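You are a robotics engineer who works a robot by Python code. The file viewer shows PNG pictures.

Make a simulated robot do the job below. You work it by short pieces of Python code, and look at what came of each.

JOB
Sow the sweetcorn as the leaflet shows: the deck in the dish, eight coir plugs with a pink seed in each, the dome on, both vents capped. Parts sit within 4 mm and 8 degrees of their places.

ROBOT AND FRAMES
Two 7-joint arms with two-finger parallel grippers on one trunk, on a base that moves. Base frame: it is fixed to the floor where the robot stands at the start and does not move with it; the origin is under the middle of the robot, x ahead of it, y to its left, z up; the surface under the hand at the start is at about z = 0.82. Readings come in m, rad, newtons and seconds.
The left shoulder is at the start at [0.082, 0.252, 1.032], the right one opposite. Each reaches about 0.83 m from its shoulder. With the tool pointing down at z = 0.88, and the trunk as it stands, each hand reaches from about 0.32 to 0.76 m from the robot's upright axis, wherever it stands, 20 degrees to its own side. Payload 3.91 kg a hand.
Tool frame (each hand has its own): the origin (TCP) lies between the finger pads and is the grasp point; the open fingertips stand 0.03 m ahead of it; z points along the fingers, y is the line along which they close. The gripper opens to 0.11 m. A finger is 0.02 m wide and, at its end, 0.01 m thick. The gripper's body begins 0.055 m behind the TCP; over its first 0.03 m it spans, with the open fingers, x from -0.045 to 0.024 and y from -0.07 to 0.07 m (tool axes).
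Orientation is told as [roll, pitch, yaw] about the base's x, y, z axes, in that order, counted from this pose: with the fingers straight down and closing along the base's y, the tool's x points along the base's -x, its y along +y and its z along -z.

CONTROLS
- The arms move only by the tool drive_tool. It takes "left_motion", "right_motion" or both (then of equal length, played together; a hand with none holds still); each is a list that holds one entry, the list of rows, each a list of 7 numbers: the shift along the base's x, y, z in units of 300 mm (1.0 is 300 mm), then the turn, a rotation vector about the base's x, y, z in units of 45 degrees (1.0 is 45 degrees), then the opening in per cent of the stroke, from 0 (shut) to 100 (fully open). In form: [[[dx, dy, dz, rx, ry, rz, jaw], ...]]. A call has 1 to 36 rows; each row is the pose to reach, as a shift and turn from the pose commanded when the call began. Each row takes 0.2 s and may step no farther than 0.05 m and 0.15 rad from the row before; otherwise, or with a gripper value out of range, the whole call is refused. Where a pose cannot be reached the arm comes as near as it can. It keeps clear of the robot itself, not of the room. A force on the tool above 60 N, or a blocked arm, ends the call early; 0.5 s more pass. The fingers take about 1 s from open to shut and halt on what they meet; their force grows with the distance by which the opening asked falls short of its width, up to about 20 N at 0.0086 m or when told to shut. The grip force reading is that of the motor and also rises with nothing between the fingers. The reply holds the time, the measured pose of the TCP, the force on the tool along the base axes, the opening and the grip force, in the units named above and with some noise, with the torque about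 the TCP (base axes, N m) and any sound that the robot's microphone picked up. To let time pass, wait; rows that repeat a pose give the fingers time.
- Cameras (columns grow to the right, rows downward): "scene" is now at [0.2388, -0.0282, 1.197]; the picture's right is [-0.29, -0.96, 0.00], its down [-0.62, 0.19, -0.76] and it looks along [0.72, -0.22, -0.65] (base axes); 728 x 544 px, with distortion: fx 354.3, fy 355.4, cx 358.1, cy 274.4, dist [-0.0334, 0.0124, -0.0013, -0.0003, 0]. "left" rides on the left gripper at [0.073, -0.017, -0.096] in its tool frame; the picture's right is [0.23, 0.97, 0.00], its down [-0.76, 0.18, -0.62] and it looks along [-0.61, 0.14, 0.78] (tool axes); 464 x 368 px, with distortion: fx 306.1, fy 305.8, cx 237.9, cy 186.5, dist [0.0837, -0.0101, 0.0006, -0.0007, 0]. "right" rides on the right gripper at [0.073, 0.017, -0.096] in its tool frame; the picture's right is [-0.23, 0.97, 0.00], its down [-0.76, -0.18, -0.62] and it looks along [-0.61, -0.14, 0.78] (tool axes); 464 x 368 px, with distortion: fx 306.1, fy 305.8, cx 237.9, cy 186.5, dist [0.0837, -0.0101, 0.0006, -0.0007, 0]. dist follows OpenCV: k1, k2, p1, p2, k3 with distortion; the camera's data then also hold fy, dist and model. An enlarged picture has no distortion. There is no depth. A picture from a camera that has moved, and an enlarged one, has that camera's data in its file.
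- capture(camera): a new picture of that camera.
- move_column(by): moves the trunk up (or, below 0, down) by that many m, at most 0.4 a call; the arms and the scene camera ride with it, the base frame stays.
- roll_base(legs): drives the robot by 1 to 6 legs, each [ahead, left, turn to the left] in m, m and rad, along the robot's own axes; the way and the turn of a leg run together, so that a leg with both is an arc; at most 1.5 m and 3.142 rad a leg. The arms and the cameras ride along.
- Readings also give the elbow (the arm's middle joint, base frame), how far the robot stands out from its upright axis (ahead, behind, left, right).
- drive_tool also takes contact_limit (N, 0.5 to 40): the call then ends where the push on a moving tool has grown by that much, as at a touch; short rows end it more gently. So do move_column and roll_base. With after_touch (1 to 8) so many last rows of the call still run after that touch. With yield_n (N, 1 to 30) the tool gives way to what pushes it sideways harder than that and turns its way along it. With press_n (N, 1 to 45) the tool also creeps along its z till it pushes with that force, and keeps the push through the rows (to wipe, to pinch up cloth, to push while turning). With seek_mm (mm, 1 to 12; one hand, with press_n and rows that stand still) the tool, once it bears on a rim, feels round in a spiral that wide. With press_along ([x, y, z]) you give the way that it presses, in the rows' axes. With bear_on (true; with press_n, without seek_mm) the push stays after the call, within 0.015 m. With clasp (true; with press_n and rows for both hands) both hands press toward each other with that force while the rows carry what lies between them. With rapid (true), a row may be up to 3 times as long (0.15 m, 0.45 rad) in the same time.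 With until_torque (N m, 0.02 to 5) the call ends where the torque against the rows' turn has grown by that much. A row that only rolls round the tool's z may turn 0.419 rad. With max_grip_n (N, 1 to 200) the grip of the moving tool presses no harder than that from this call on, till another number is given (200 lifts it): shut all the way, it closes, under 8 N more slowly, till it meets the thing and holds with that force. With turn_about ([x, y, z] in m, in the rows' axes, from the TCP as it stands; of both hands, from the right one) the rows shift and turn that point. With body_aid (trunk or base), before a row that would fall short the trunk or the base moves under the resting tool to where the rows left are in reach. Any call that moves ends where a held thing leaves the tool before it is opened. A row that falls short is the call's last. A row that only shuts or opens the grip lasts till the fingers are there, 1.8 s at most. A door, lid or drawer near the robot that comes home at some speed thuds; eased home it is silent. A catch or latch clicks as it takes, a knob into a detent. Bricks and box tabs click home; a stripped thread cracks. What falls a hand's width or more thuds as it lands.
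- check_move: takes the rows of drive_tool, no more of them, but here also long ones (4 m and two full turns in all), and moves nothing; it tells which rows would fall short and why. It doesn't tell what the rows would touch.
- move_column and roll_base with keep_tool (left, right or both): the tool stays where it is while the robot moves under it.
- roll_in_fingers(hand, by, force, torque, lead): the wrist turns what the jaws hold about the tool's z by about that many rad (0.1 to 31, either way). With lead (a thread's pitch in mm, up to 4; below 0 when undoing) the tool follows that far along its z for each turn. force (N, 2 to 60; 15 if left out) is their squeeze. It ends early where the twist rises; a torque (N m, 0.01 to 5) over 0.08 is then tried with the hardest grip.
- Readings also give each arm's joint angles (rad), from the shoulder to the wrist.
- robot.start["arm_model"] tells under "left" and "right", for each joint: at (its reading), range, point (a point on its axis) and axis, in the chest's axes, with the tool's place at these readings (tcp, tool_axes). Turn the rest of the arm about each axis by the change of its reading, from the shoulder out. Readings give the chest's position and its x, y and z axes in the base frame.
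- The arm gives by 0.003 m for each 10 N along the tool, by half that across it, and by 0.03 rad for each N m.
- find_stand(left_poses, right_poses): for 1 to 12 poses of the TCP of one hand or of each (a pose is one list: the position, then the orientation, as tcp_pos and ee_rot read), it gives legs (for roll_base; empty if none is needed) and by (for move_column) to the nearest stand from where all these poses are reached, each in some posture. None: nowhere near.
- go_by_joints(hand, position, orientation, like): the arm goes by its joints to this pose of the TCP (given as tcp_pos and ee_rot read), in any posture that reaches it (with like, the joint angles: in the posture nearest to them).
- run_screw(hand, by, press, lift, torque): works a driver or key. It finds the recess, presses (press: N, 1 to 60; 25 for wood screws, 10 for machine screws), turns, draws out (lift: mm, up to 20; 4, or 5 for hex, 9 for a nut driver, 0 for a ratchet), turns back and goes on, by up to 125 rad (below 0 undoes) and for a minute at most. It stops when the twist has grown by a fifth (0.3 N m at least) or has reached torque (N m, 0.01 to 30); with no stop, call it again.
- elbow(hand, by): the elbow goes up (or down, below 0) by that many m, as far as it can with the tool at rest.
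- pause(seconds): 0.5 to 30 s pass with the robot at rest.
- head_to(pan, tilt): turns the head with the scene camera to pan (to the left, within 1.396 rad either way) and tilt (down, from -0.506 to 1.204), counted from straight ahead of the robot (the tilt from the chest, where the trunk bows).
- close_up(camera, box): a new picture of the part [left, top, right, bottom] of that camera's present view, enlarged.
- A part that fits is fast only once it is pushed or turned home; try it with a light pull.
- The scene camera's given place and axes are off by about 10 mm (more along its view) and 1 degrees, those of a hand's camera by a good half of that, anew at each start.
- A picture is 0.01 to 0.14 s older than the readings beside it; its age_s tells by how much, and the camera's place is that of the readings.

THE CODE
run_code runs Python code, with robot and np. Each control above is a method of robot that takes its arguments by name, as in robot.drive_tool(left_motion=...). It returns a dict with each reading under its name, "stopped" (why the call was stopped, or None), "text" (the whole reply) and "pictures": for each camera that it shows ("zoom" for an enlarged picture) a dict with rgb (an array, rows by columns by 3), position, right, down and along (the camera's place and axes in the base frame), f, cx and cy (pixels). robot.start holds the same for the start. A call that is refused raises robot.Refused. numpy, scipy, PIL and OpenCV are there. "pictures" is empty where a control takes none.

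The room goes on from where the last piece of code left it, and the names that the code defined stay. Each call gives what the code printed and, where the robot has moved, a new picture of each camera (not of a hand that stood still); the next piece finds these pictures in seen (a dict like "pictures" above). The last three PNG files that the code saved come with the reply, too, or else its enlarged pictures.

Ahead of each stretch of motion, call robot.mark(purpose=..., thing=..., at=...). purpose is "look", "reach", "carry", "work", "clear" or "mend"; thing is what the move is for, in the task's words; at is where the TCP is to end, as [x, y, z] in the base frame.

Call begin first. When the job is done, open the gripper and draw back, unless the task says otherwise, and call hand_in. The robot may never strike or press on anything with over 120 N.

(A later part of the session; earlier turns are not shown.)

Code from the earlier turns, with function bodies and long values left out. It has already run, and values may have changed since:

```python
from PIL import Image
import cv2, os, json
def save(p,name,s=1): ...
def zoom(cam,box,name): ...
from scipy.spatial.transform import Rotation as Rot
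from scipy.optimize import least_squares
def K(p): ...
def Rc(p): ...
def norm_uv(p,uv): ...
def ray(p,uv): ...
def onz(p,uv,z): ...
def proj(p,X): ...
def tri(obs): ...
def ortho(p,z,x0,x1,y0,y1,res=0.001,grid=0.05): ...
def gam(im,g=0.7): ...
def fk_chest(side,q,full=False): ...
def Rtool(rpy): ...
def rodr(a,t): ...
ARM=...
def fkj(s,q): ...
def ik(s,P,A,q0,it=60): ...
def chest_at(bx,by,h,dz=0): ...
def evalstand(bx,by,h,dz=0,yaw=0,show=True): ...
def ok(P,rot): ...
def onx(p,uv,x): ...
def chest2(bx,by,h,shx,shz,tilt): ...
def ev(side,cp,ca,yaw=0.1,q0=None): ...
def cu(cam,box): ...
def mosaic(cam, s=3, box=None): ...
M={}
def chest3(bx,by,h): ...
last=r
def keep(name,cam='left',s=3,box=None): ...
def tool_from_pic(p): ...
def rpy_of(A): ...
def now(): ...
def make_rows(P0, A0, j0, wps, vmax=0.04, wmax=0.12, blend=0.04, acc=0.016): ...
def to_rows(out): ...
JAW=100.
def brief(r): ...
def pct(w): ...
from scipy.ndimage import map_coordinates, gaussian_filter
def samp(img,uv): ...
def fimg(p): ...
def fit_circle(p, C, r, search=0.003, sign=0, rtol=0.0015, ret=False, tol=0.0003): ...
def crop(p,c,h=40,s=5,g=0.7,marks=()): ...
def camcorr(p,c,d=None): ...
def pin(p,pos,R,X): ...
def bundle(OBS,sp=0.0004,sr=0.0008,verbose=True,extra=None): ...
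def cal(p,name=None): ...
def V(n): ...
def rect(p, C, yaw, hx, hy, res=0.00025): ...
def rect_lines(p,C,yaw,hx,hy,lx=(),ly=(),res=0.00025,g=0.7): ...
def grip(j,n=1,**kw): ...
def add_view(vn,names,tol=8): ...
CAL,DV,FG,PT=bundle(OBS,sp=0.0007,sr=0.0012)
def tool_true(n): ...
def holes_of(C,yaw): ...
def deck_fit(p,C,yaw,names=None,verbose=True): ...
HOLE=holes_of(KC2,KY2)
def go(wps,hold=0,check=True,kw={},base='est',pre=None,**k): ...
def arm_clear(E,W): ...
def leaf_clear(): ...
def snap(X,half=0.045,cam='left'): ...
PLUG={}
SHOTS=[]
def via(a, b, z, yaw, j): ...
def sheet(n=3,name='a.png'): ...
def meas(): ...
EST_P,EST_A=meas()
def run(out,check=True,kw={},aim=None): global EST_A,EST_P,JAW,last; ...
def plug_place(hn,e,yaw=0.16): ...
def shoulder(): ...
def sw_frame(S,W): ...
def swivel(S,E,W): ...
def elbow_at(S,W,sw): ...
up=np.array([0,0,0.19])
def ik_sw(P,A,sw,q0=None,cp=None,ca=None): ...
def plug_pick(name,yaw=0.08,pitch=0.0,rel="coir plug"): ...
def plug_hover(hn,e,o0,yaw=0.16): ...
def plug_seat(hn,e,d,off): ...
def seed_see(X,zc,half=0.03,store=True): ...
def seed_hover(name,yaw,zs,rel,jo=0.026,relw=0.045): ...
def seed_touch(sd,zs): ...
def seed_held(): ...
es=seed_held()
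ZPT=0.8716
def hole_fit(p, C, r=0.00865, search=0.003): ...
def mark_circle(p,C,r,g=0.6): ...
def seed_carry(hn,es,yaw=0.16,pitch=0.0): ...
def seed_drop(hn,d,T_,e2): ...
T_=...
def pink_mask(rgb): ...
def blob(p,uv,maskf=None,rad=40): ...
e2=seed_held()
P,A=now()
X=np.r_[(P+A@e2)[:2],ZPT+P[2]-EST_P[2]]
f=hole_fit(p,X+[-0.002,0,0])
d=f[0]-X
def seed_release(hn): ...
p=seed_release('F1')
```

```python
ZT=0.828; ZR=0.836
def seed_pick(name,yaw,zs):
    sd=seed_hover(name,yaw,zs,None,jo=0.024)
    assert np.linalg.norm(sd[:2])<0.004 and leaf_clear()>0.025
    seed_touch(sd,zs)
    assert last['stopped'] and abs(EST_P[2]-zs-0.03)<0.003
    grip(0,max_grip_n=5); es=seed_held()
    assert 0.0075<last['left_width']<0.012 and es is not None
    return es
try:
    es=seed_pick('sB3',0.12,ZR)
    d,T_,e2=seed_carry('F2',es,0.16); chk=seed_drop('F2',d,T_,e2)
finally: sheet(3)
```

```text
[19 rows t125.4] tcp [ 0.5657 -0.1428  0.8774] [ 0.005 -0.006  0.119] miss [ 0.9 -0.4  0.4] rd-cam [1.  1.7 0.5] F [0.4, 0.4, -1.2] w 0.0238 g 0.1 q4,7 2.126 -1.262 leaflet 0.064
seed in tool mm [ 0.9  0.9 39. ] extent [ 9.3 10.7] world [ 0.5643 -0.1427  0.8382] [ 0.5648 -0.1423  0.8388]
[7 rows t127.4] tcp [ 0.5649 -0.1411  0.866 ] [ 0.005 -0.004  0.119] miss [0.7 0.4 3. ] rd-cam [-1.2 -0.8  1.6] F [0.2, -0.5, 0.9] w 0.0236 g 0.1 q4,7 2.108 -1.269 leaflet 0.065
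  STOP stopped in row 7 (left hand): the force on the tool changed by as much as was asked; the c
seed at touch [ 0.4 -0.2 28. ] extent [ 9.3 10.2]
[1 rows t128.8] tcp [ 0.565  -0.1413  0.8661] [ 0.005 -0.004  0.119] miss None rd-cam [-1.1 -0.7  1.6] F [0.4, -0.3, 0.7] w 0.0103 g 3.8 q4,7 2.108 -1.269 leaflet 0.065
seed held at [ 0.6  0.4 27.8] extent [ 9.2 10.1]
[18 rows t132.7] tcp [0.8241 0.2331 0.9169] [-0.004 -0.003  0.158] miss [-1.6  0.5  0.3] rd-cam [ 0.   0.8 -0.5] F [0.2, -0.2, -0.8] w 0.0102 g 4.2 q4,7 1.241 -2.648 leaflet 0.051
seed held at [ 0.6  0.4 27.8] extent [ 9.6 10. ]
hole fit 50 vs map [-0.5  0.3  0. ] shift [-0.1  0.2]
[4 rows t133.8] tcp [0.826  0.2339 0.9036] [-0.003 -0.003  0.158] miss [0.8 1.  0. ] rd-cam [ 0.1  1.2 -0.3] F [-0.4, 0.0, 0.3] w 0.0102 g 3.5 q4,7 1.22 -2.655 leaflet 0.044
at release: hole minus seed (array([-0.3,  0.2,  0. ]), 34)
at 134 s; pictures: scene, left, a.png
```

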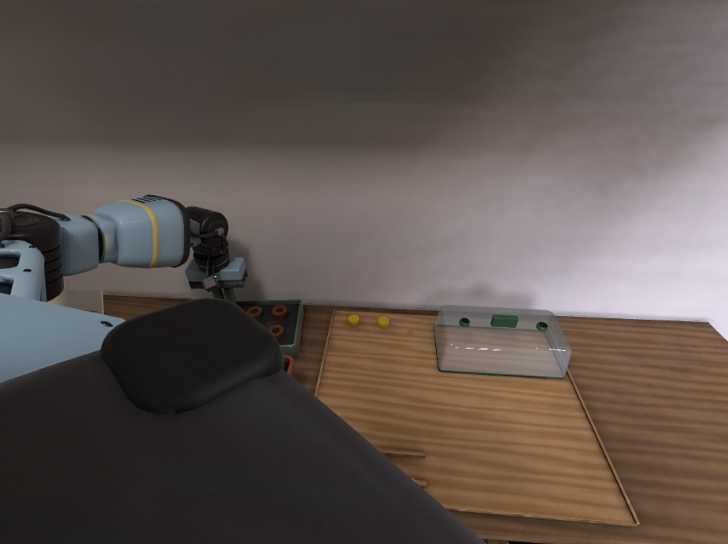

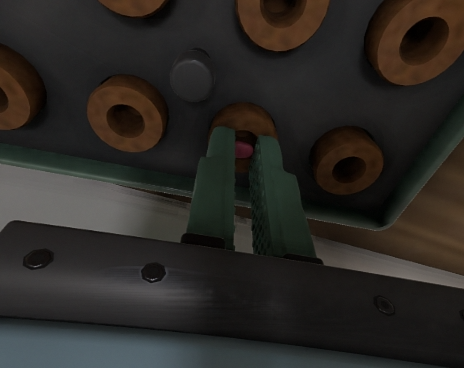

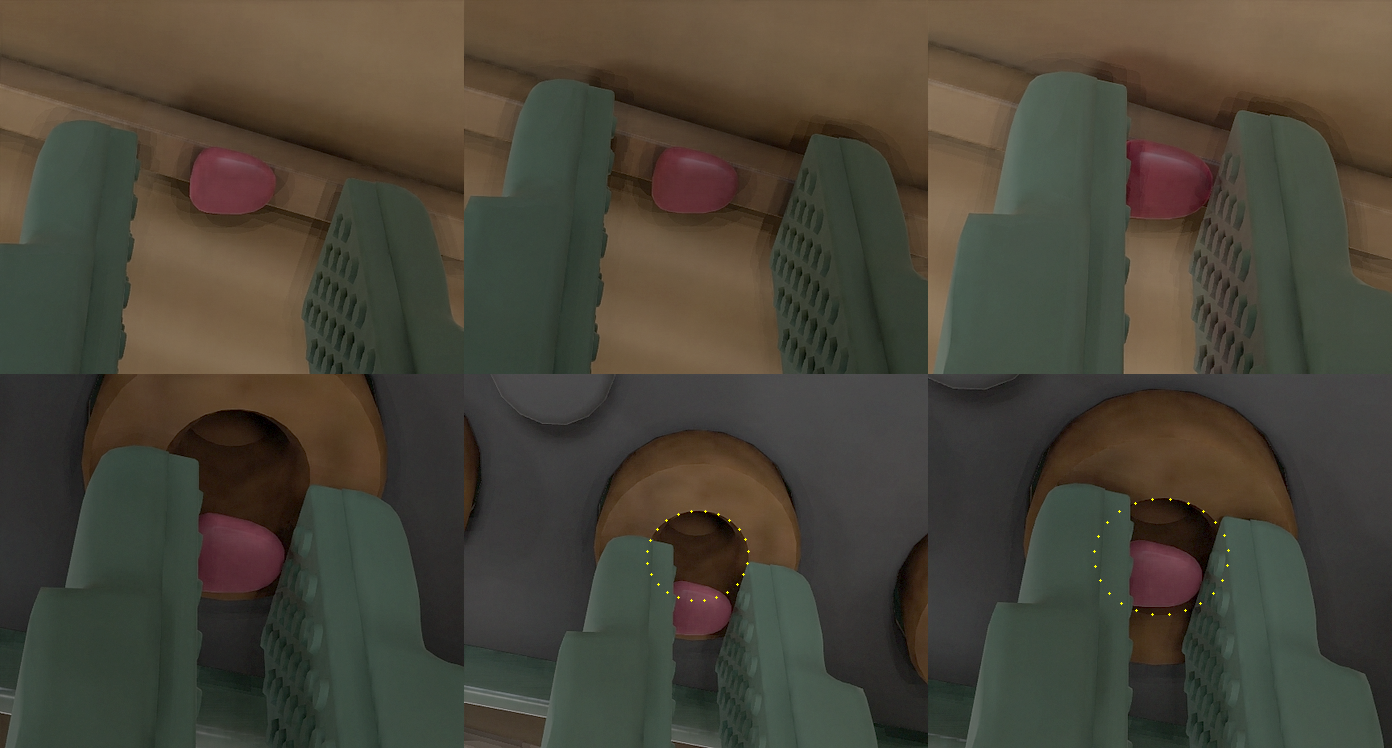

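```python
p=seed_release('F2'); sheet(1)
S=shoulder()
print('now swivel',swivel(S,np.array(last['left_elbow']),np.array(last['left_tcp_pos'])+up))
for n,z in (('sB3',0.866),('sB2',0.866),('sB1',0.866),('sA3',0.866),('sA2',0.866),('sA1',0.866),('pA1',0.891),('pB1',0.891),('pB2',0.891)):
    W=np.r_[PT[n][:2],z]+up; print(n,[(sw,float(round(arm_clear(elbow_at(S,W,sw),W),3))) for sw in (-0.2,-0.1,0,0.1,0.2,0.3)],elbow_at(S,W,0))
```

```text
[1 rows t134.4] tcp [0.825  0.2322 0.903 ] [-0.003  0.003  0.157] miss None rd-cam [-0.1 -0.5  1.2] F [-0.3, 0.4, 0.0] w 0.0243 g 0.1 q4,7 1.215 -2.655 leaflet 0.046
pink pixels in view 875
now swivel 0.29182077539062035
sB3 [(-0.2, 0.064), (-0.1, 0.069), (0, 0.081), (0.1, 0.098), (0.2, 0.118), (0.3, 0.141)] [0.6178 0.1523 1.1364]
sB2 [(-0.2, 0.026), (-0.1, 0.029), (0, 0.038), (0.1, 0.055), (0.2, 0.076), (0.3, 0.1)] [0.5973 0.2021 1.1348]
sB1 [(-0.2, 0.016), (-0.1, 0.014), (0, 0.016), (0.1, 0.027), (0.2, 0.045), (0.3, 0.068)] [0.5674 0.2495 1.1334]
sA3 [(-0.2, 0.118), (-0.1, 0.126), (0, 0.139), (0.1, 0.156), (0.2, 0.176), (0.3, 0.198)] [0.6302 0.0913 1.1364]
sA2 [(-0.2, 0.072), (-0.1, 0.08), (0, 0.093), (0.1, 0.112), (0.2, 0.133), (0.3, 0.157)] [0.6211 0.1384 1.1345]
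sA1 [(-0.2, 0.016), (-0.1, 0.014), (0, 0.016), (0.1, 0.028), (0.2, 0.047), (0.3, 0.07)] [0.57   0.2442 1.1302]
pA1 [(-0.2, 0.014), (-0.1, 0.015), (0, 0.023), (0.1, 0.038), (0.2, 0.058), (0.3, 0.081)] [0.5751 0.2477 1.1506]
pB1 [(-0.2, 0.018), (-0.1, 0.02), (0, 0.03), (0.1, 0.045), (0.2, 0.064), (0.3, 0.084)] [0.588  0.2296 1.1531]
pB2 [(-0.2, 0.051), (-0.1, 0.056), (0, 0.065), (0.1, 0.08), (0.2, 0.097), (0.3, 0.117)] [0.6143 0.1775 1.1536]
at 134 s; pictures: scene, left, a.png
```

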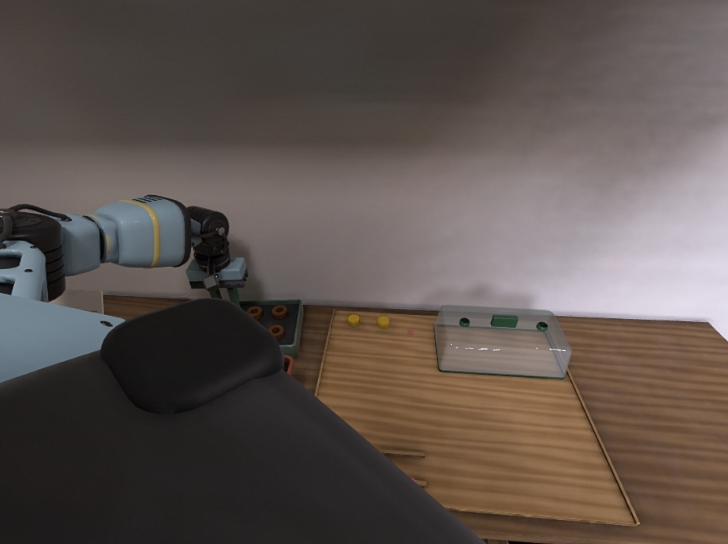

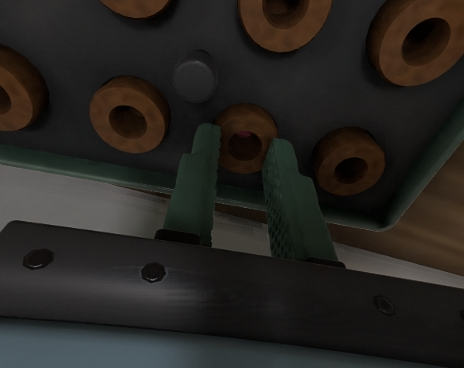

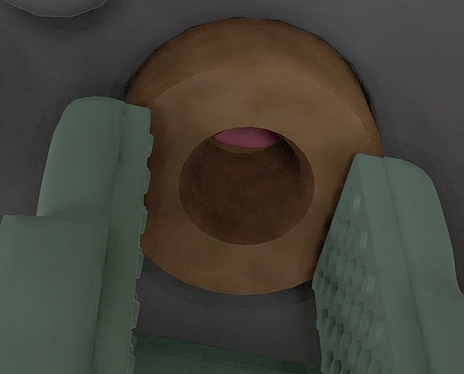

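```python
PLANT=np.array([[0.606,0.144,0.985],[0.596,0.092,0.967],[0.526,0.107,1.0],[0.55,0.12,0.99],[0.575,0.19,0.972],[0.58,0.128,0.975]])
def arm_clear2(E,W,pts):
    t=np.linspace(0,1,21); rr=np.interp(t,[0,0.12,0.2,0.4,0.57,0.75,0.8,1],[0.075,0.06,0.04,0.04,0.052,0.056,0.045,0.05])
    Pn=E+np.outer(t,W-E); return (np.linalg.norm(Pn[:,None]-pts[None],axis=2).min(1)-rr).min()
def sim(q,wps,cp,ca,gain=0.0,show=True,name=''):
    q=np.array(q,float); p,a,pts,J=fkj('left',q); P0=cp+ca@p; A0=ca@a
    out=make_rows(P0,A0,0,wps,vmax=0.01,acc=0.01,wmax=0.03,blend=0.03); m=ARM['left']; mid=m['rng'].mean(1); half=np.ptp(m['rng'],axis=1)/2
    cl=[];cpn=[];mg=[]
    for o in out:
        P=ca.T@(P0+o[:3]-cp); A=ca.T@Rot.from_rotvec(o[3:6]).as_matrix()@A0
        for k in range(3):
            p,a,pts,J=fkj('left',q); e=np.r_[P-p,cv2.Rodrigues(A@a.T)[0].ravel()]; Ji=J.T@np.linalg.inv(J@J.T+1e-6*np.eye(6))
            q=q+Ji@e-(gain*(np.eye(7)-Ji@J)@((q-mid)/half) if k==0 else 0)
        W=cp+pts@ca.T; cl.append(arm_clear(W[3],W[5])); cpn.append(arm_clear2(W[3],W[5],PLANT)); mg.append(np.minimum(q-m['rng'][:,0],m['rng'][:,1]-q))
    mg=np.min(mg,0)
    if show: print(name,'q',q.round(2),'elb',W[3].round(3),'sw %.2f'%swivel(W[1],W[3],W[5]),'leaflet %.3f plant %.3f'%(min(cl),min(cpn)),'mg %.2f j%d'%(mg.min(),mg.argmin()+1))
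    return q
cpn_,can_=np.array(last['chest position']),np.array(last['chest axes']).T
def to_seed(P,X,yaw): return [([P[0],P[1],0.95],0.16,0),([0.745,-0.005,0.958],0.12,0),([0.64,X[1]-0.01,0.93],yaw,0),([X[0],X[1],0.89],yaw,0),([X[0],X[1],0.866],yaw,0)]
def to_plug(X,Hh,yaw,pitch=0): return [([X[0],X[1],0.89],0.1,0),([0.64,X[1]-0.01,0.93],0.1,0),([0.75,-0.005,0.955],0.12,0),([Hh[0],Hh[1],0.948],[0,pitch,yaw],0),([Hh[0],Hh[1],0.9036],[0,pitch,yaw],0)]
print(last['left_joint angles'])
for gain in (0,0.003,0.01):
    q=sim(last['left_joint angles'],to_seed(EST_P,PT['sB3'],0.12),cpn_,can_,gain,name='sB3 gain%g'%gain)
    q=sim(q,to_plug(PT['sB3'],PLUG['F2'],0.16),cpn_,can_,gain,name='   back')
print('new stand')
cp2=cpn_+[-0.007,-0.11,0]; q=np.array(last['left_joint angles']); Pn=EST_P+[-0.007,-0.11,0.05]
q=sim(q,[(Pn,0.16,0)],cp2,can_,name='rise')
for s_,h_,yw in (('sB2','F3',0.25),('sB1','F4',0.16),('sA3','N1',0.55),('sA2','N2',0.4),('sA1','N3',0.25)):
    q=sim(q,to_seed(Pn,PT[s_],0.05),cp2,can_,name=s_); q=sim(q,to_plug(PT[s_],PLUG[h_],yw),cp2,can_,name='   '+h_); Pn=PLUG[h_]
```

```text
[0.946, 1.475, -1.094, 1.215, -1.504, 1.199, -2.655]
sB3 gain0 q [ 0.98  0.91 -1.21  2.1  -2.13  1.54 -1.29] elb [0.588 0.165 1.081] sw -0.24 leaflet 0.032 plant 0.025 mg 0.35 j7
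   back q [ 0.95  1.47 -1.09  1.21 -1.51  1.2  -2.65] elb [0.544 0.297 1.203] sw 0.27 leaflet 0.033 plant 0.027 mg 0.35 j7
sB3 gain0.003 q [ 0.97  0.91 -1.2   2.1  -2.14  1.54 -1.29] elb [0.587 0.165 1.08 ] sw -0.25 leaflet 0.032 plant 0.024 mg 0.35 j7
   back q [ 0.93  1.47 -1.08  1.21 -1.51  1.2  -2.65] elb [0.544 0.297 1.203] sw 0.27 leaflet 0.032 plant 0.026 mg 0.35 j7
sB3 gain0.01 q [ 0.97  0.91 -1.19  2.1  -2.14  1.55 -1.3 ] elb [0.587 0.165 1.079] sw -0.25 leaflet 0.030 plant 0.023 mg 0.35 j7
   back q [ 0.91  1.47 -1.05  1.21 -1.52  1.2  -2.65] elb [0.544 0.298 1.202] sw 0.27 leaflet 0.033 plant 0.025 mg 0.35 j7
new stand
rise q [ 1.01  1.54 -1.05  1.28 -1.52  1.31 -2.63] elb [0.529 0.197 1.222] sw 0.21 leaflet 0.110 plant 0.133 mg 0.35 j7
sB2 q [ 0.81  1.43 -1.22  2.29 -2.11  1.2  -1.53] elb [0.535 0.185 1.182] sw 0.22 leaflet 0.101 plant 0.088 mg 0.19 j4
   F3 q [ 0.95  1.43 -1.08  0.98 -1.46  1.23 -2.78] elb [0.543 0.18  1.194] sw 0.27 leaflet 0.102 plant 0.091 mg 0.19 j4
sB1 q [ 0.78  1.58 -1.28  2.31 -2.1   1.06 -1.59] elb [0.517 0.207 1.22 ] sw 0.40 leaflet 0.102 plant 0.079 mg 0.17 j4
   F4 q [ 1.    1.37 -1.04  1.06 -1.57  1.27 -2.72] elb [0.553 0.167 1.184] sw 0.16 leaflet 0.106 plant 0.083 mg 0.17 j4
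sA3 q [ 0.87  1.11 -1.22  2.31 -2.19  1.47 -1.3 ] elb [0.563 0.114 1.105] sw -0.12 leaflet 0.106 plant 0.036 mg 0.17 j4
   N1 q [ 0.91  1.7  -1.43  1.1  -1.08  0.98 -2.71] elb [0.495 0.223 1.252] sw 0.71 leaflet 0.028 plant 0.038 mg 0.17 j4
sA2 q [ 0.8   1.26 -1.22  2.37 -2.21  1.37 -1.34] elb [0.549 0.153 1.136] sw 0.03 leaflet 0.029 plant 0.068 mg -0.01 j7
   N2 q [ 0.89  1.7  -1.32  1.27 -1.23  0.99 -2.64] elb [0.498 0.222 1.253] sw 0.61 leaflet 0.056 plant 0.071 mg 0.11 j4
sA1 q [ 0.72  1.59 -1.31  2.43 -2.24  1.07 -1.44] elb [0.514 0.209 1.221] sw 0.44 leaflet 0.057 plant 0.078 mg 0.05 j4
   N3 q [ 0.88  1.65 -1.22  1.37 -1.37  1.04 -2.6 ] elb [0.507 0.215 1.244] sw 0.50 leaflet 0.086 plant 0.082 mg 0.05 j4
at 134 s; pictures: none, as the robot has not moved
```

```python
robot.mark(purpose="reach",thing="pink seed",at=[0.563,-0.096,0.866])
go([([EST_P[0]-0.005,EST_P[1]-0.005,0.96],None,JAW)],acc=0.014)
keep('L9',box=[0,0,464,275])
last=robot.roll_base(legs=[[0.0586,-0.0934,0]]); print(last['text'])
EST_P,EST_A=meas(); print(EST_P,shoulder())
keep('L10',box=[0,0,464,275])
Image.fromarray(gam(M['L9']['rgb'],0.6)).save('a.png');Image.fromarray(gam(M['L10']['rgb'],0.6)).save('b.png')
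```

```text
[4 rows t135.7] tcp [0.8194 0.2284 0.9599] [-0.003  0.003  0.158] miss [-0.9  0.1 -0.1] rd-cam [-1.9  0.5  1.2] F [-0.3, 0.3, 0.3] w 0.0243 g 0.1 q4,7 1.325 -2.608 leaflet 0.072
clock: 137.8
left_tcp_pos: [0.8142, 0.1185, 0.9594]
left_ee_rot: [-0.004, 0.002, 0.157]
left_ft_force: [0.4, 0.5, 0.0]
left_moment: [-0.01, -0.01, 0.02]
left_width: 0.0243
left_grip_force: 0.0
left_joint angles: [0.993, 1.559, -1.035, 1.323, -1.51, 1.311, -2.609]
left_elbow: [0.5247, 0.2004, 1.2278]
right_tcp_pos: [0.3633, -0.7308, 1.1608]
right_ee_rot: [0.001, -0.001, -0.621]
right_ft_force: [0.3, 0.8, 0.7]
right_moment: [-0.02, 0.0, 0.01]
right_width: 0.1101
right_grip_force: 0.1
right_joint angles: [2.307, 0.841, -1.93, 1.754, -1.236, 1.546, -2.293]
right_elbow: [0.0563, -0.7754, 1.3469]
trunk travel left (down, up): [-0.491, 0.024]
robot x, y, heading: [0.139, -0.2412, -0.62]
stands out: [0.517, 0.28, 0.742, 0.557]
chest position: [0.1448, -0.2446, 1.2426]
chest axes: [[0.7928, -0.5675, -0.2222], [0.582, 0.8132, -0.0004], [0.1809, -0.1291, 0.975]]
head pan, tilt: [0.75, 0.649]
[0.814  0.1188 0.96  ] [ 0.3073 -0.051   1.2381]
at 138 s; pictures: scene, right, left, a.png, b.png
```

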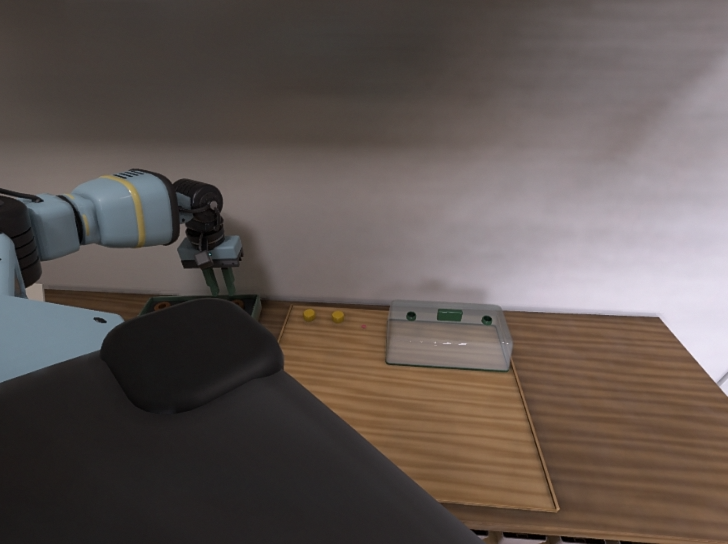

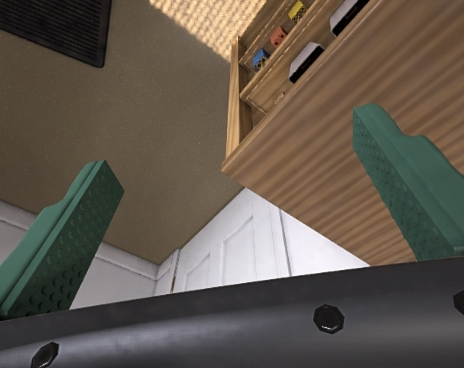

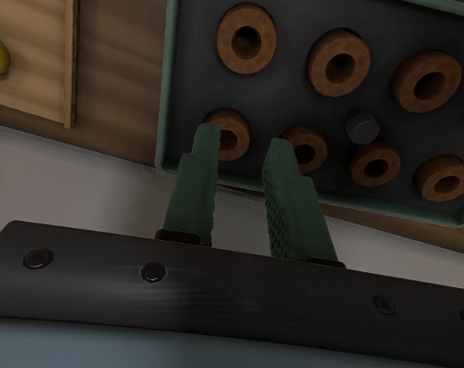

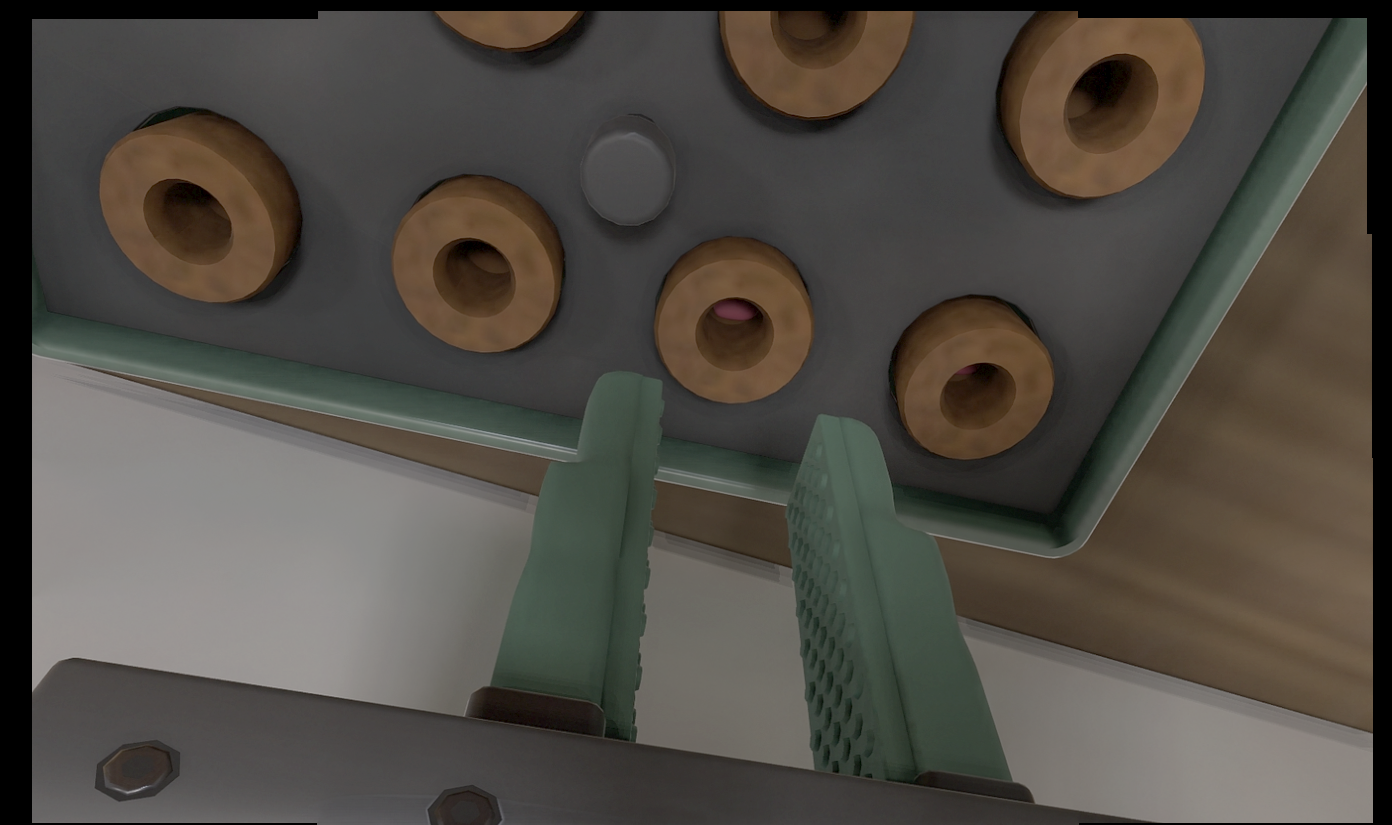

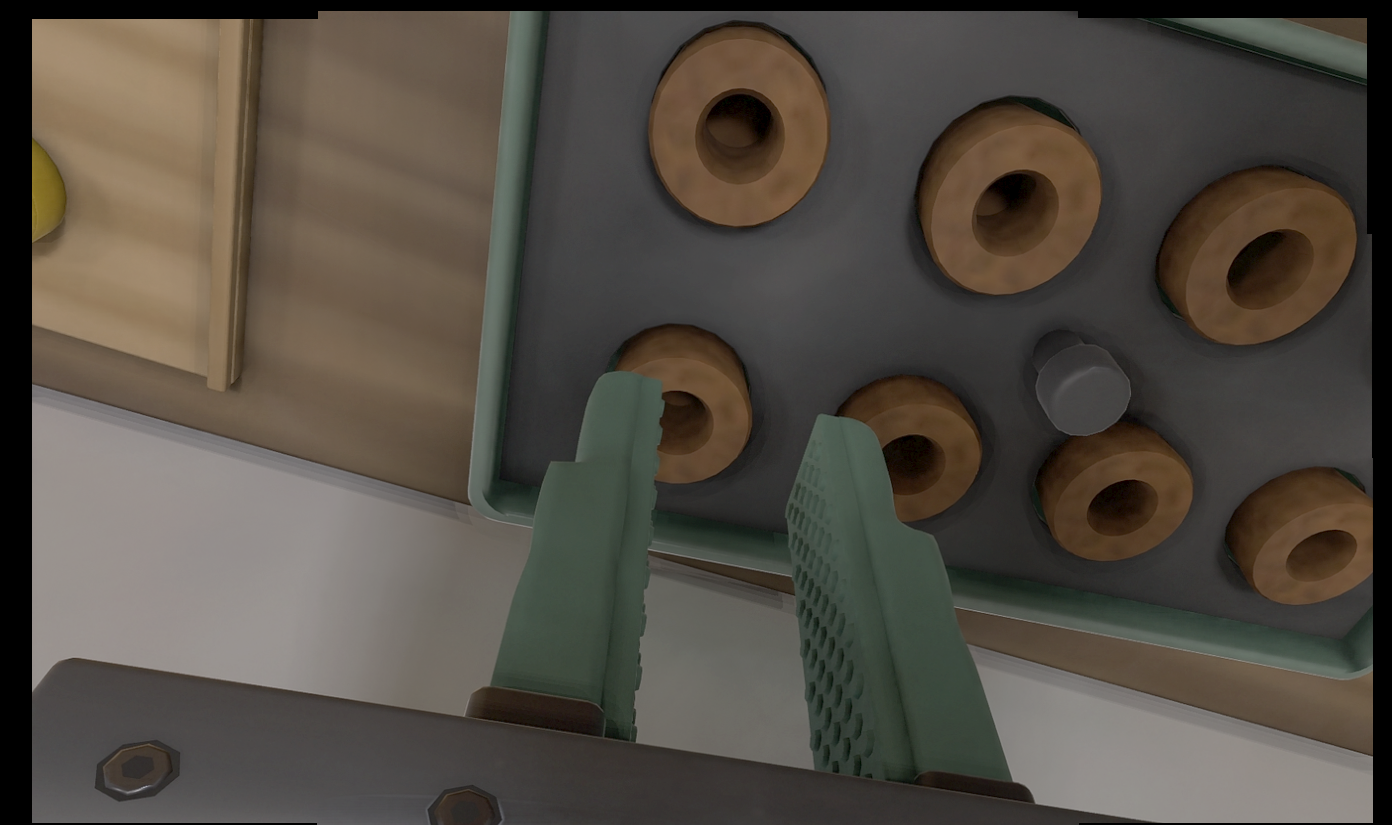

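```python
for k in ('F1','F2','F3','F4','N1','N2','N3','N4'):
    ob=[]; s=''
    for n in ('L9','L10'):
        X=np.r_[PLUG[k][:2],ZPT]; uv=proj(V(n),X)[0]
        if not(60<uv[0]<1340 and 55<uv[1]<700): continue
        f=fit_circle(V(n),X,0.0086,0.003,1,0.001,tol=0.00025)
        if f is not None and f[2]>40: ob.append((V(n),proj(V(n),f[0])[0])); s+=' %s d%s r%.5f n%d'%(n,((f[0]-HOLE[k])[:2]*1000).round(1),f[1],f[2])
    print(k,s,tri(ob) if len(ob)>1 else '')
ims=[rect_lines(V(n),[0.7985,0.2003,0.867],0.156,0.085,0.145,(-0.0745,-0.069,0.069,0.0745),(-0.134,-0.1285,0.1285,0.134),res=0.00025,g=0.6) for n in ('L9','L10')]
Image.fromarray(np.vstack(ims)).save('a.png')
```

```text
F1  L9 d[0.7 0.4] r0.00865 n72 L10 d[0.1 1.3] r0.00869 n72 (array([0.8167, 0.2895, 0.8733]), [0.0003, 0.0003])
F2  L9 d[-1.2 -0.6] r0.00866 n72 L10 d[-1.7 -0.1] r0.00870 n72 (array([0.8242, 0.2322, 0.8726]), [0.0003, 0.0003])
F3  L9 d[-1.1  0.2] r0.00865 n69 L10 d[-1.6  0.4] r0.00868 n46 (array([0.8338, 0.1765, 0.872 ]), [0.0002, 0.0002])
F4  L9 d[0.3 0.4] r0.00866 n69 L10 d[0.1 0.3] r0.00871 n44 (array([0.8449, 0.1197, 0.8713]), [0.0001, 0.0001])
N1  L9 d[1.  0.4] r0.00864 n66 
N2  L10 d[-1.3 -0.1] r0.00870 n70 
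N3  L10 d[0.1 0.2] r0.00870 n65 
N4  L10 d[-1.1 -0.8] r0.00873 n57
at 138 s; pictures: a.png
```

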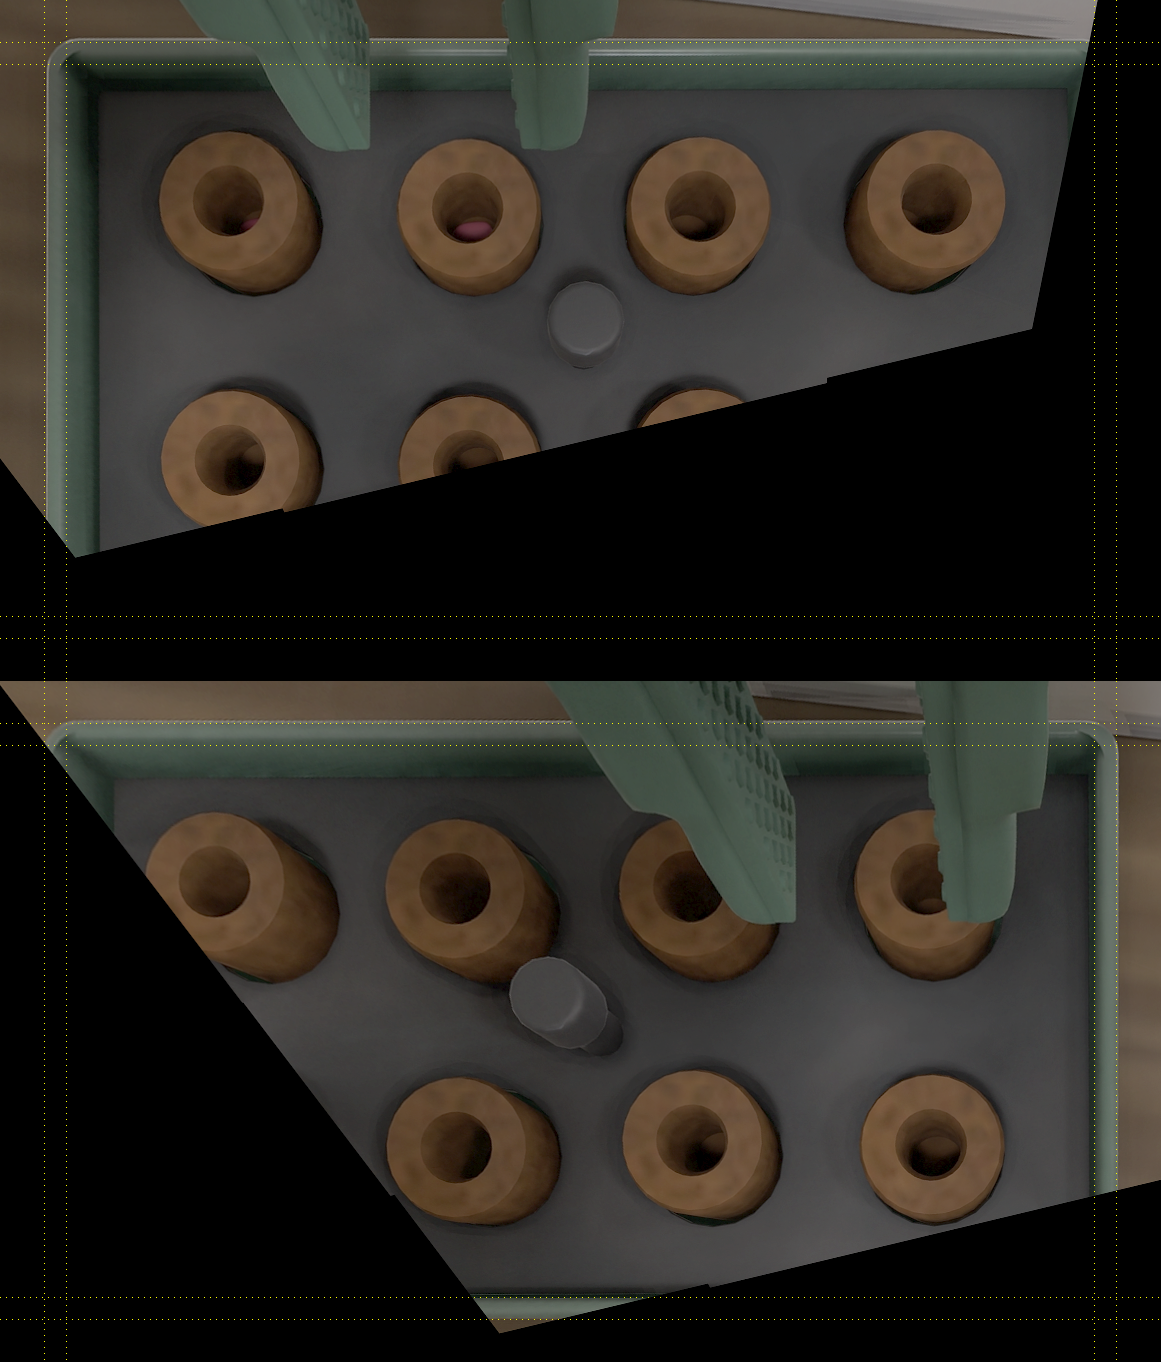

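```python
for k,dd in dict(F1=(0.4,0.8),F2=(-1.4,-0.4),F3=(-1.3,0.3),F4=(0.2,0.3),N1=(0.8,0.6),N2=(-1.1,-0.2),N3=(0.3,0.1),N4=(-0.9,-0.9)).items(): PLUG[k]=np.r_[HOLE[k][:2]+np.array(dd)/1000,ZPT]
def plant_clear():
    A=Rtool(last['left_ee_rot']); return arm_clear2(np.array(last['left_elbow']),np.array(last['left_tcp_pos'])-0.19*A[:,2],PLANT)
def seed_hover(name,yaw,zs,rel=None,jo=0.024):
    X=PT[name]; P,A=EST_P.copy(),EST_A.copy(); o0=rpy_of(A); o=np.array([0,0,yaw])
    robot.mark(purpose="reach",thing="pink seed",at=[float(X[0]),float(X[1]),zs+0.03])
    v=[([P[0],P[1],0.95],o0,JAW)] if P[2]<0.945 else []
    if X[0]<0.6: v+=[([0.745,-0.005,0.958],(o0+o)/2,pct(jo)),([0.64,X[1]-0.01,0.93],(o0+3*o)/4,pct(jo)),([X[0],X[1],0.897],o,pct(jo))]
    else: v+=[([X[0],X[1],0.935],o,pct(jo))]
    go(v+[([X[0],X[1],zs+0.03+0.011],o,pct(jo))],acc=0.012,blend=0.03)
    W,p=seed_see(np.r_[X[:2],zs+0.002],zs+0.0022); P,A=now(); L=(W-P)@A
    c=np.array([np.median(L[:,0])*0.5+0.25*(np.percentile(L[:,0],0.5)+np.percentile(L[:,0],99.5)),(np.percentile(L[:,1],0.3)+np.percentile(L[:,1],99.7))/2-0.0003,np.mean(L[:,2])])
    print('seed in tool mm',(c*1000).round(1),'extent',(np.ptp(L[:,:2],axis=0)*1000).round(1),'elbow',last['left_elbow'],'plant %.3f'%plant_clear())
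    return A@c+P-np.r_[P[:2],0]
def sow(name,yaw,zs,hn,yw,pitch=0.0):
    es=seed_pick(name,yaw,zs)
    d,T_,e2=seed_carry(hn,es,yw,pitch); assert abs(e2[0]-es[0])<0.001
    chk=seed_drop(hn,d,T_,e2)
    assert chk is not None and np.linalg.norm(chk[0][:2])<0.0016 and chk[1]>=15
    p=seed_release(hn)
try:
    sow('sB2',0.08,ZR,'F3',0.22); sow('sB1',0.04,ZR,'F4',0.16)
finally: sheet(4)
```

```text
[13 rows t140.7] tcp [ 0.5626 -0.0958  0.877 ] [ 0.002 -0.005  0.08 ] miss [-0.5 -0.   0. ] rd-cam [-0.8  0.8 -0.8] F [0.3, -0.9, -0.7] w 0.0243 g 0.0 q4,7 2.325 -1.494 leaflet 0.099
seed in tool mm [-0.5 -0.1 39.2] extent [ 9.3 10.8] elbow [0.5343, 0.1914, 1.1854] plant 0.092
[7 rows t142.7] tcp [ 0.5631 -0.0958  0.8653] [ 0.002 -0.005  0.08 ] miss [-0.5 -0.   2.3] rd-cam [ 0.   1.4 -1.2] F [-0.2, -1.0, 0.1] w 0.0243 g 0.1 q4,7 2.302 -1.494 leaflet 0.099
  STOP stopped in row 7 (left hand): the force on the tool changed by as much as was asked; the c
seed at touch [ 0.7  0.4 28. ] extent [ 9.2 10.4]
[1 rows t144.1] tcp [ 0.5631 -0.0959  0.8653] [ 0.002 -0.005  0.08 ] miss None rd-cam [-0.1  1.4 -1.2] F [-0.2, -0.2, 0.3] w 0.0099 g 2.7 q4,7 2.302 -1.494 leaflet 0.099
seed held at [ 1.2  0.3 27.8] extent [9.  9.3]
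[16 rows t147.7] tcp [0.8345 0.177  0.9178] [-0.001  0.001  0.216] miss [-0.8  0.2  1.2] rd-cam [-1.9  0.6  0.4] F [-0.6, -0.3, 1.0] w 0.0099 g 3.5 q4,7 1.007 -2.796 leaflet 0.102
seed held at [ 1.2  0.3 27.8] extent [9.7 9.1]
hole fit 33 vs map [-0.4 -0.3 -0. ] shift [-0.1 -0.3]
[4 rows t148.8] tcp [0.8351 0.1766 0.9045] [-0.     0.002  0.216] miss [ 0.2 -0.   0.9] rd-cam [-0.7  1.2 -0.5] F [0.2, -0.9, -0.3] w 0.0099 g 3.0 q4,7 0.983 -2.806 leaflet 0.098
at release: hole minus seed (array([-0.2, -0.2,  0. ]), 26)
[1 rows t149.4] tcp [0.835  0.1766 0.9045] [-0.     0.002  0.216] miss None rd-cam [-0.8  1.3 -0.5] F [-0.2, 0.6, 0.8] w 0.0242 g 0.1 q4,7 0.983 -2.806 leaflet 0.098
pink pixels in view 656
[15 rows t152.9] tcp [ 0.5624 -0.0509  0.8774] [0.003 0.004 0.042] miss [ 0.7 -0.2  0.4] rd-cam [-0.9 -0.6 -0.3] F [0.8, 0.8, 0.2] w 0.0242 g 0.1 q4,7 2.335 -1.602 leaflet 0.127
seed in tool mm [-0.1  1.4 39.3] extent [ 9.4 10.8] elbow [0.5168, 0.2067, 1.2268] plant 0.088
[7 rows t154.9] tcp [ 0.5629 -0.0489  0.8657] [0.003 0.005 0.042] miss [1.2 0.3 2.7] rd-cam [-0.7  0.9 -0.2] F [-0.3, 1.0, 1.3] w 0.0242 g 0.2 q4,7 2.311 -1.604 leaflet 0.122
  STOP stopped in row 7 (left hand): the force on the tool changed by as much as was asked; the c
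seed at touch [ 1.  -0.2 28. ] extent [ 9.3 10.6]
[1 rows t156.0] tcp [ 0.5629 -0.049   0.8658] [0.003 0.005 0.042] miss None rd-cam [-0.7  0.9 -0.2] F [-0.3, -0.4, 0.0] w 0.0098 g 4.2 q4,7 2.311 -1.604 leaflet 0.122
seed held at [ 1.4  0.2 27.8] extent [9.2 9.6]
[14 rows t159.3] tcp [0.8454 0.1203 0.9165] [-0.004 -0.003  0.162] miss [-0.8  0.5 -0.1] rd-cam [-1.   1.9 -0.5] F [-0.5, 0.4, -0.3] w 0.0098 g 4.0 q4,7 1.086 -2.709 leaflet 0.100
seed held at [ 1.5  0.2 27.8] extent [9.6 9.6]
hole fit 37 vs map [ 0.5 -0.7  0. ] shift [ 0.7 -0.7]
[4 rows t160.6] tcp [0.8462 0.12   0.904 ] [-0.003 -0.003  0.162] miss [-0.3  0.6  0.4] rd-cam [ 0.1 -0.   0.7] F [-0.4, 0.1, 0.2] w 0.0098 g 5.1 q4,7 1.059 -2.717 leaflet 0.098
at release: hole minus seed (array([-0.8,  0.4,  0. ]), 27)
[1 rows t161.1] tcp [0.8462 0.1199 0.9039] [-0.003 -0.003  0.162] miss None rd-cam [ 0.1 -0.   0.5] F [-0.2, 0.5, 0.4] w 0.0241 g 0.2 q4,7 1.059 -2.717 leaflet 0.098
pink pixels in view 638
at 161 s; pictures: scene, left, a.png
```

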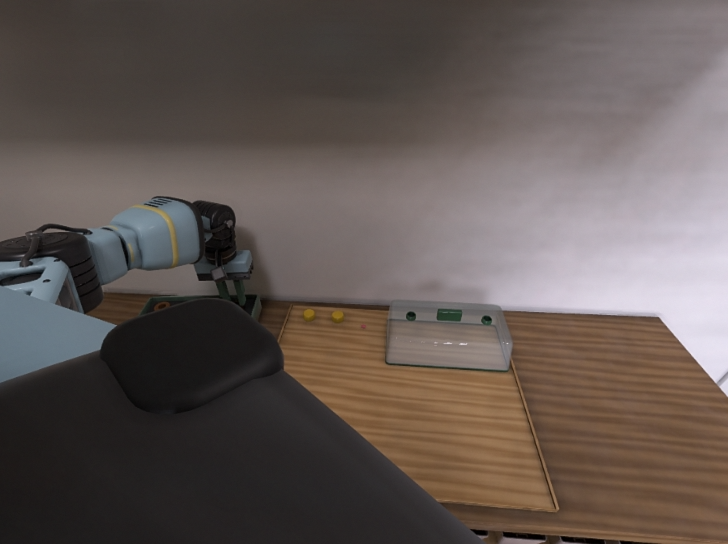

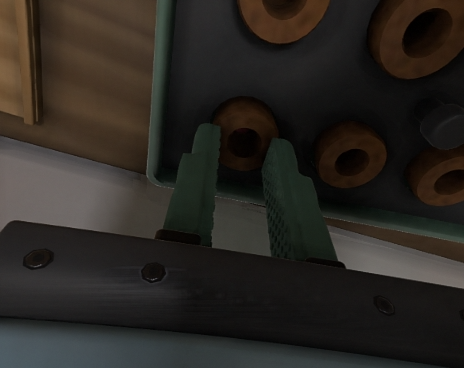

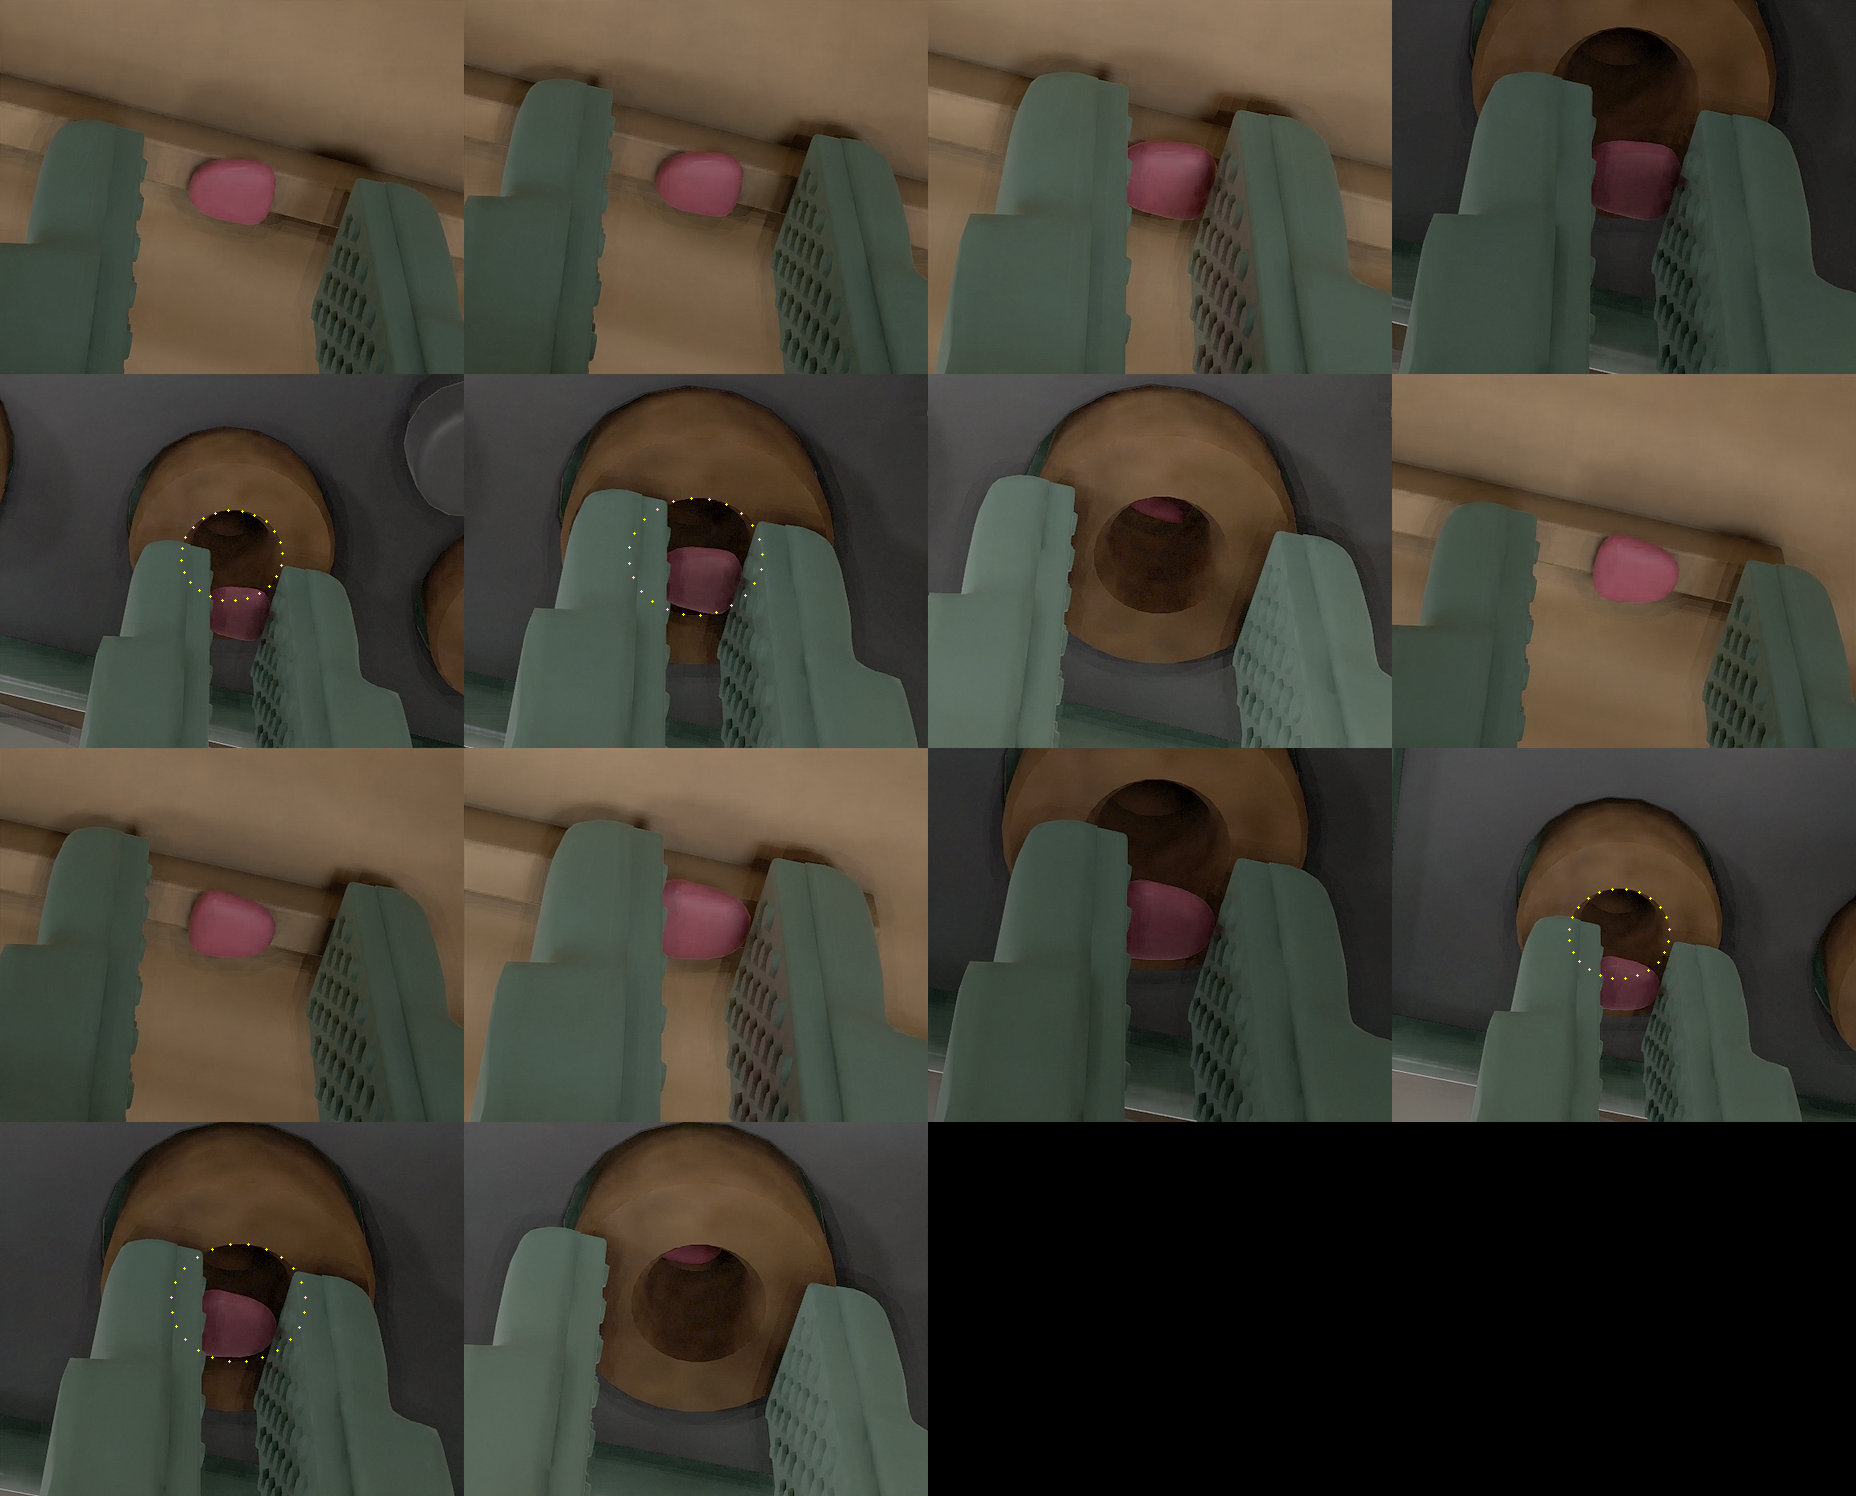

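```python
cpn_,can_=np.array(last['chest position']),np.array(last['chest axes']).T
def to_seed(P,o0,X,yaw): 
    o=np.array([0,0,yaw]); o0=np.array(o0); return [([P[0],P[1],0.95],o0,0),([0.745,-0.005,0.958],(o0+o)/2,0),([0.64,X[1]-0.01,0.93],(o0+3*o)/4,0),([X[0],X[1],0.897],o,0),([X[0],X[1],0.866],o,0)]
def to_plug(X,y0,Hh,o): 
    o0=np.array([0,0,y0]); o=np.array(o); return [([X[0],X[1],0.896],o0,0),([0.64,X[1]-0.01,0.93],(2*o0+o)/3,0),([0.75,-0.005,0.955],(o0+2*o)/3,0),([Hh[0],Hh[1],0.948],o,0),([Hh[0]+0.028*o[1],Hh[1],0.9036+0.01*o[1]],o,0)]
for oN1 in ([0,0,0.55],[0,0.15,0.55],[0,0.25,0.6],[-0.1,0.1,0.6],[0.1,0.1,0.6]):
    print(oN1); q=np.array(last['left_joint angles']); Pn=EST_P; o0=[0,0,0.16]
    for s_,y_,h_,o in (('sA1',-0.06,'N1',oN1),('sA2',-0.02,'N2',[0,0,0.4]),('sA3',0.02,'N3',[0,0,0.25])):
        q=sim(q,to_seed(Pn,o0,PT[s_],y_),cpn_,can_,name=s_,show=oN1[1]==0); q=sim(q,to_plug(PT[s_],y_,PLUG[h_],o),cpn_,can_,name='   '+h_,show=oN1[1]==0 or h_=='N1'); Pn=PLUG[h_]; o0=o
```

```text
[0, 0, 0.55]
sA1 q [ 0.48  1.59 -1.08  2.44 -2.25  1.06 -1.54] elb [0.516 0.208 1.222] sw 0.45 leaflet 0.100 plant 0.079 mg 0.03 j4
   N1 q [ 0.69  1.71 -1.27  1.11 -1.02  0.96 -2.73] elb [0.501 0.22  1.258] sw 0.77 leaflet 0.032 plant 0.083 mg 0.03 j4
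sA2 q [ 0.58  1.22 -0.97  2.38 -2.23  1.44 -1.46] elb [0.536 0.159 1.115] sw -0.07 leaflet 0.035 plant 0.049 mg 0.09 j4
   N2 q [ 0.64  1.71 -1.13  1.27 -1.17  0.95 -2.66] elb [0.504 0.217 1.262] sw 0.68 leaflet 0.059 plant 0.052 mg 0.09 j4
sA3 q [ 0.64  1.05 -0.96  2.32 -2.24  1.57 -1.41] elb [0.543 0.12  1.074] sw -0.25 leaflet 0.062 plant 0.002 mg 0.16 j4
   N3 q [ 0.6   1.67 -0.97  1.37 -1.33  1.01 -2.61] elb [0.512 0.212 1.251] sw 0.55 leaflet 0.089 plant 0.004 mg 0.16 j4
[0, 0.15, 0.55]
   N1 q [ 0.65  1.59 -1.1   0.86 -1.02  1.23 -2.84] elb [0.518 0.207 1.224] sw 0.64 leaflet 0.036 plant 0.083 mg 0.03 j4
[0, 0.25, 0.6]
   N1 q [ 0.69  1.46 -0.96  0.62 -1.15  1.45 -2.88] elb [0.533 0.189 1.19 ] sw 0.44 leaflet 0.036 plant 0.083 mg 0.03 j4
[-0.1, 0.1, 0.6]
   N1 q [ 0.7   1.65 -1.27  0.94 -0.83  1.08 -2.86] elb [0.508 0.215 1.241] sw 0.76 leaflet 0.026 plant 0.083 mg 0.03 j4
[0.1, 0.1, 0.6]
   N1 q [ 0.63  1.61 -1.08  0.95 -1.16  1.2  -2.67] elb [0.516 0.209 1.231] sw 0.63 leaflet 0.043 plant 0.083 mg 0.03 j4
at 161 s; pictures: none, as the robot has not moved
```

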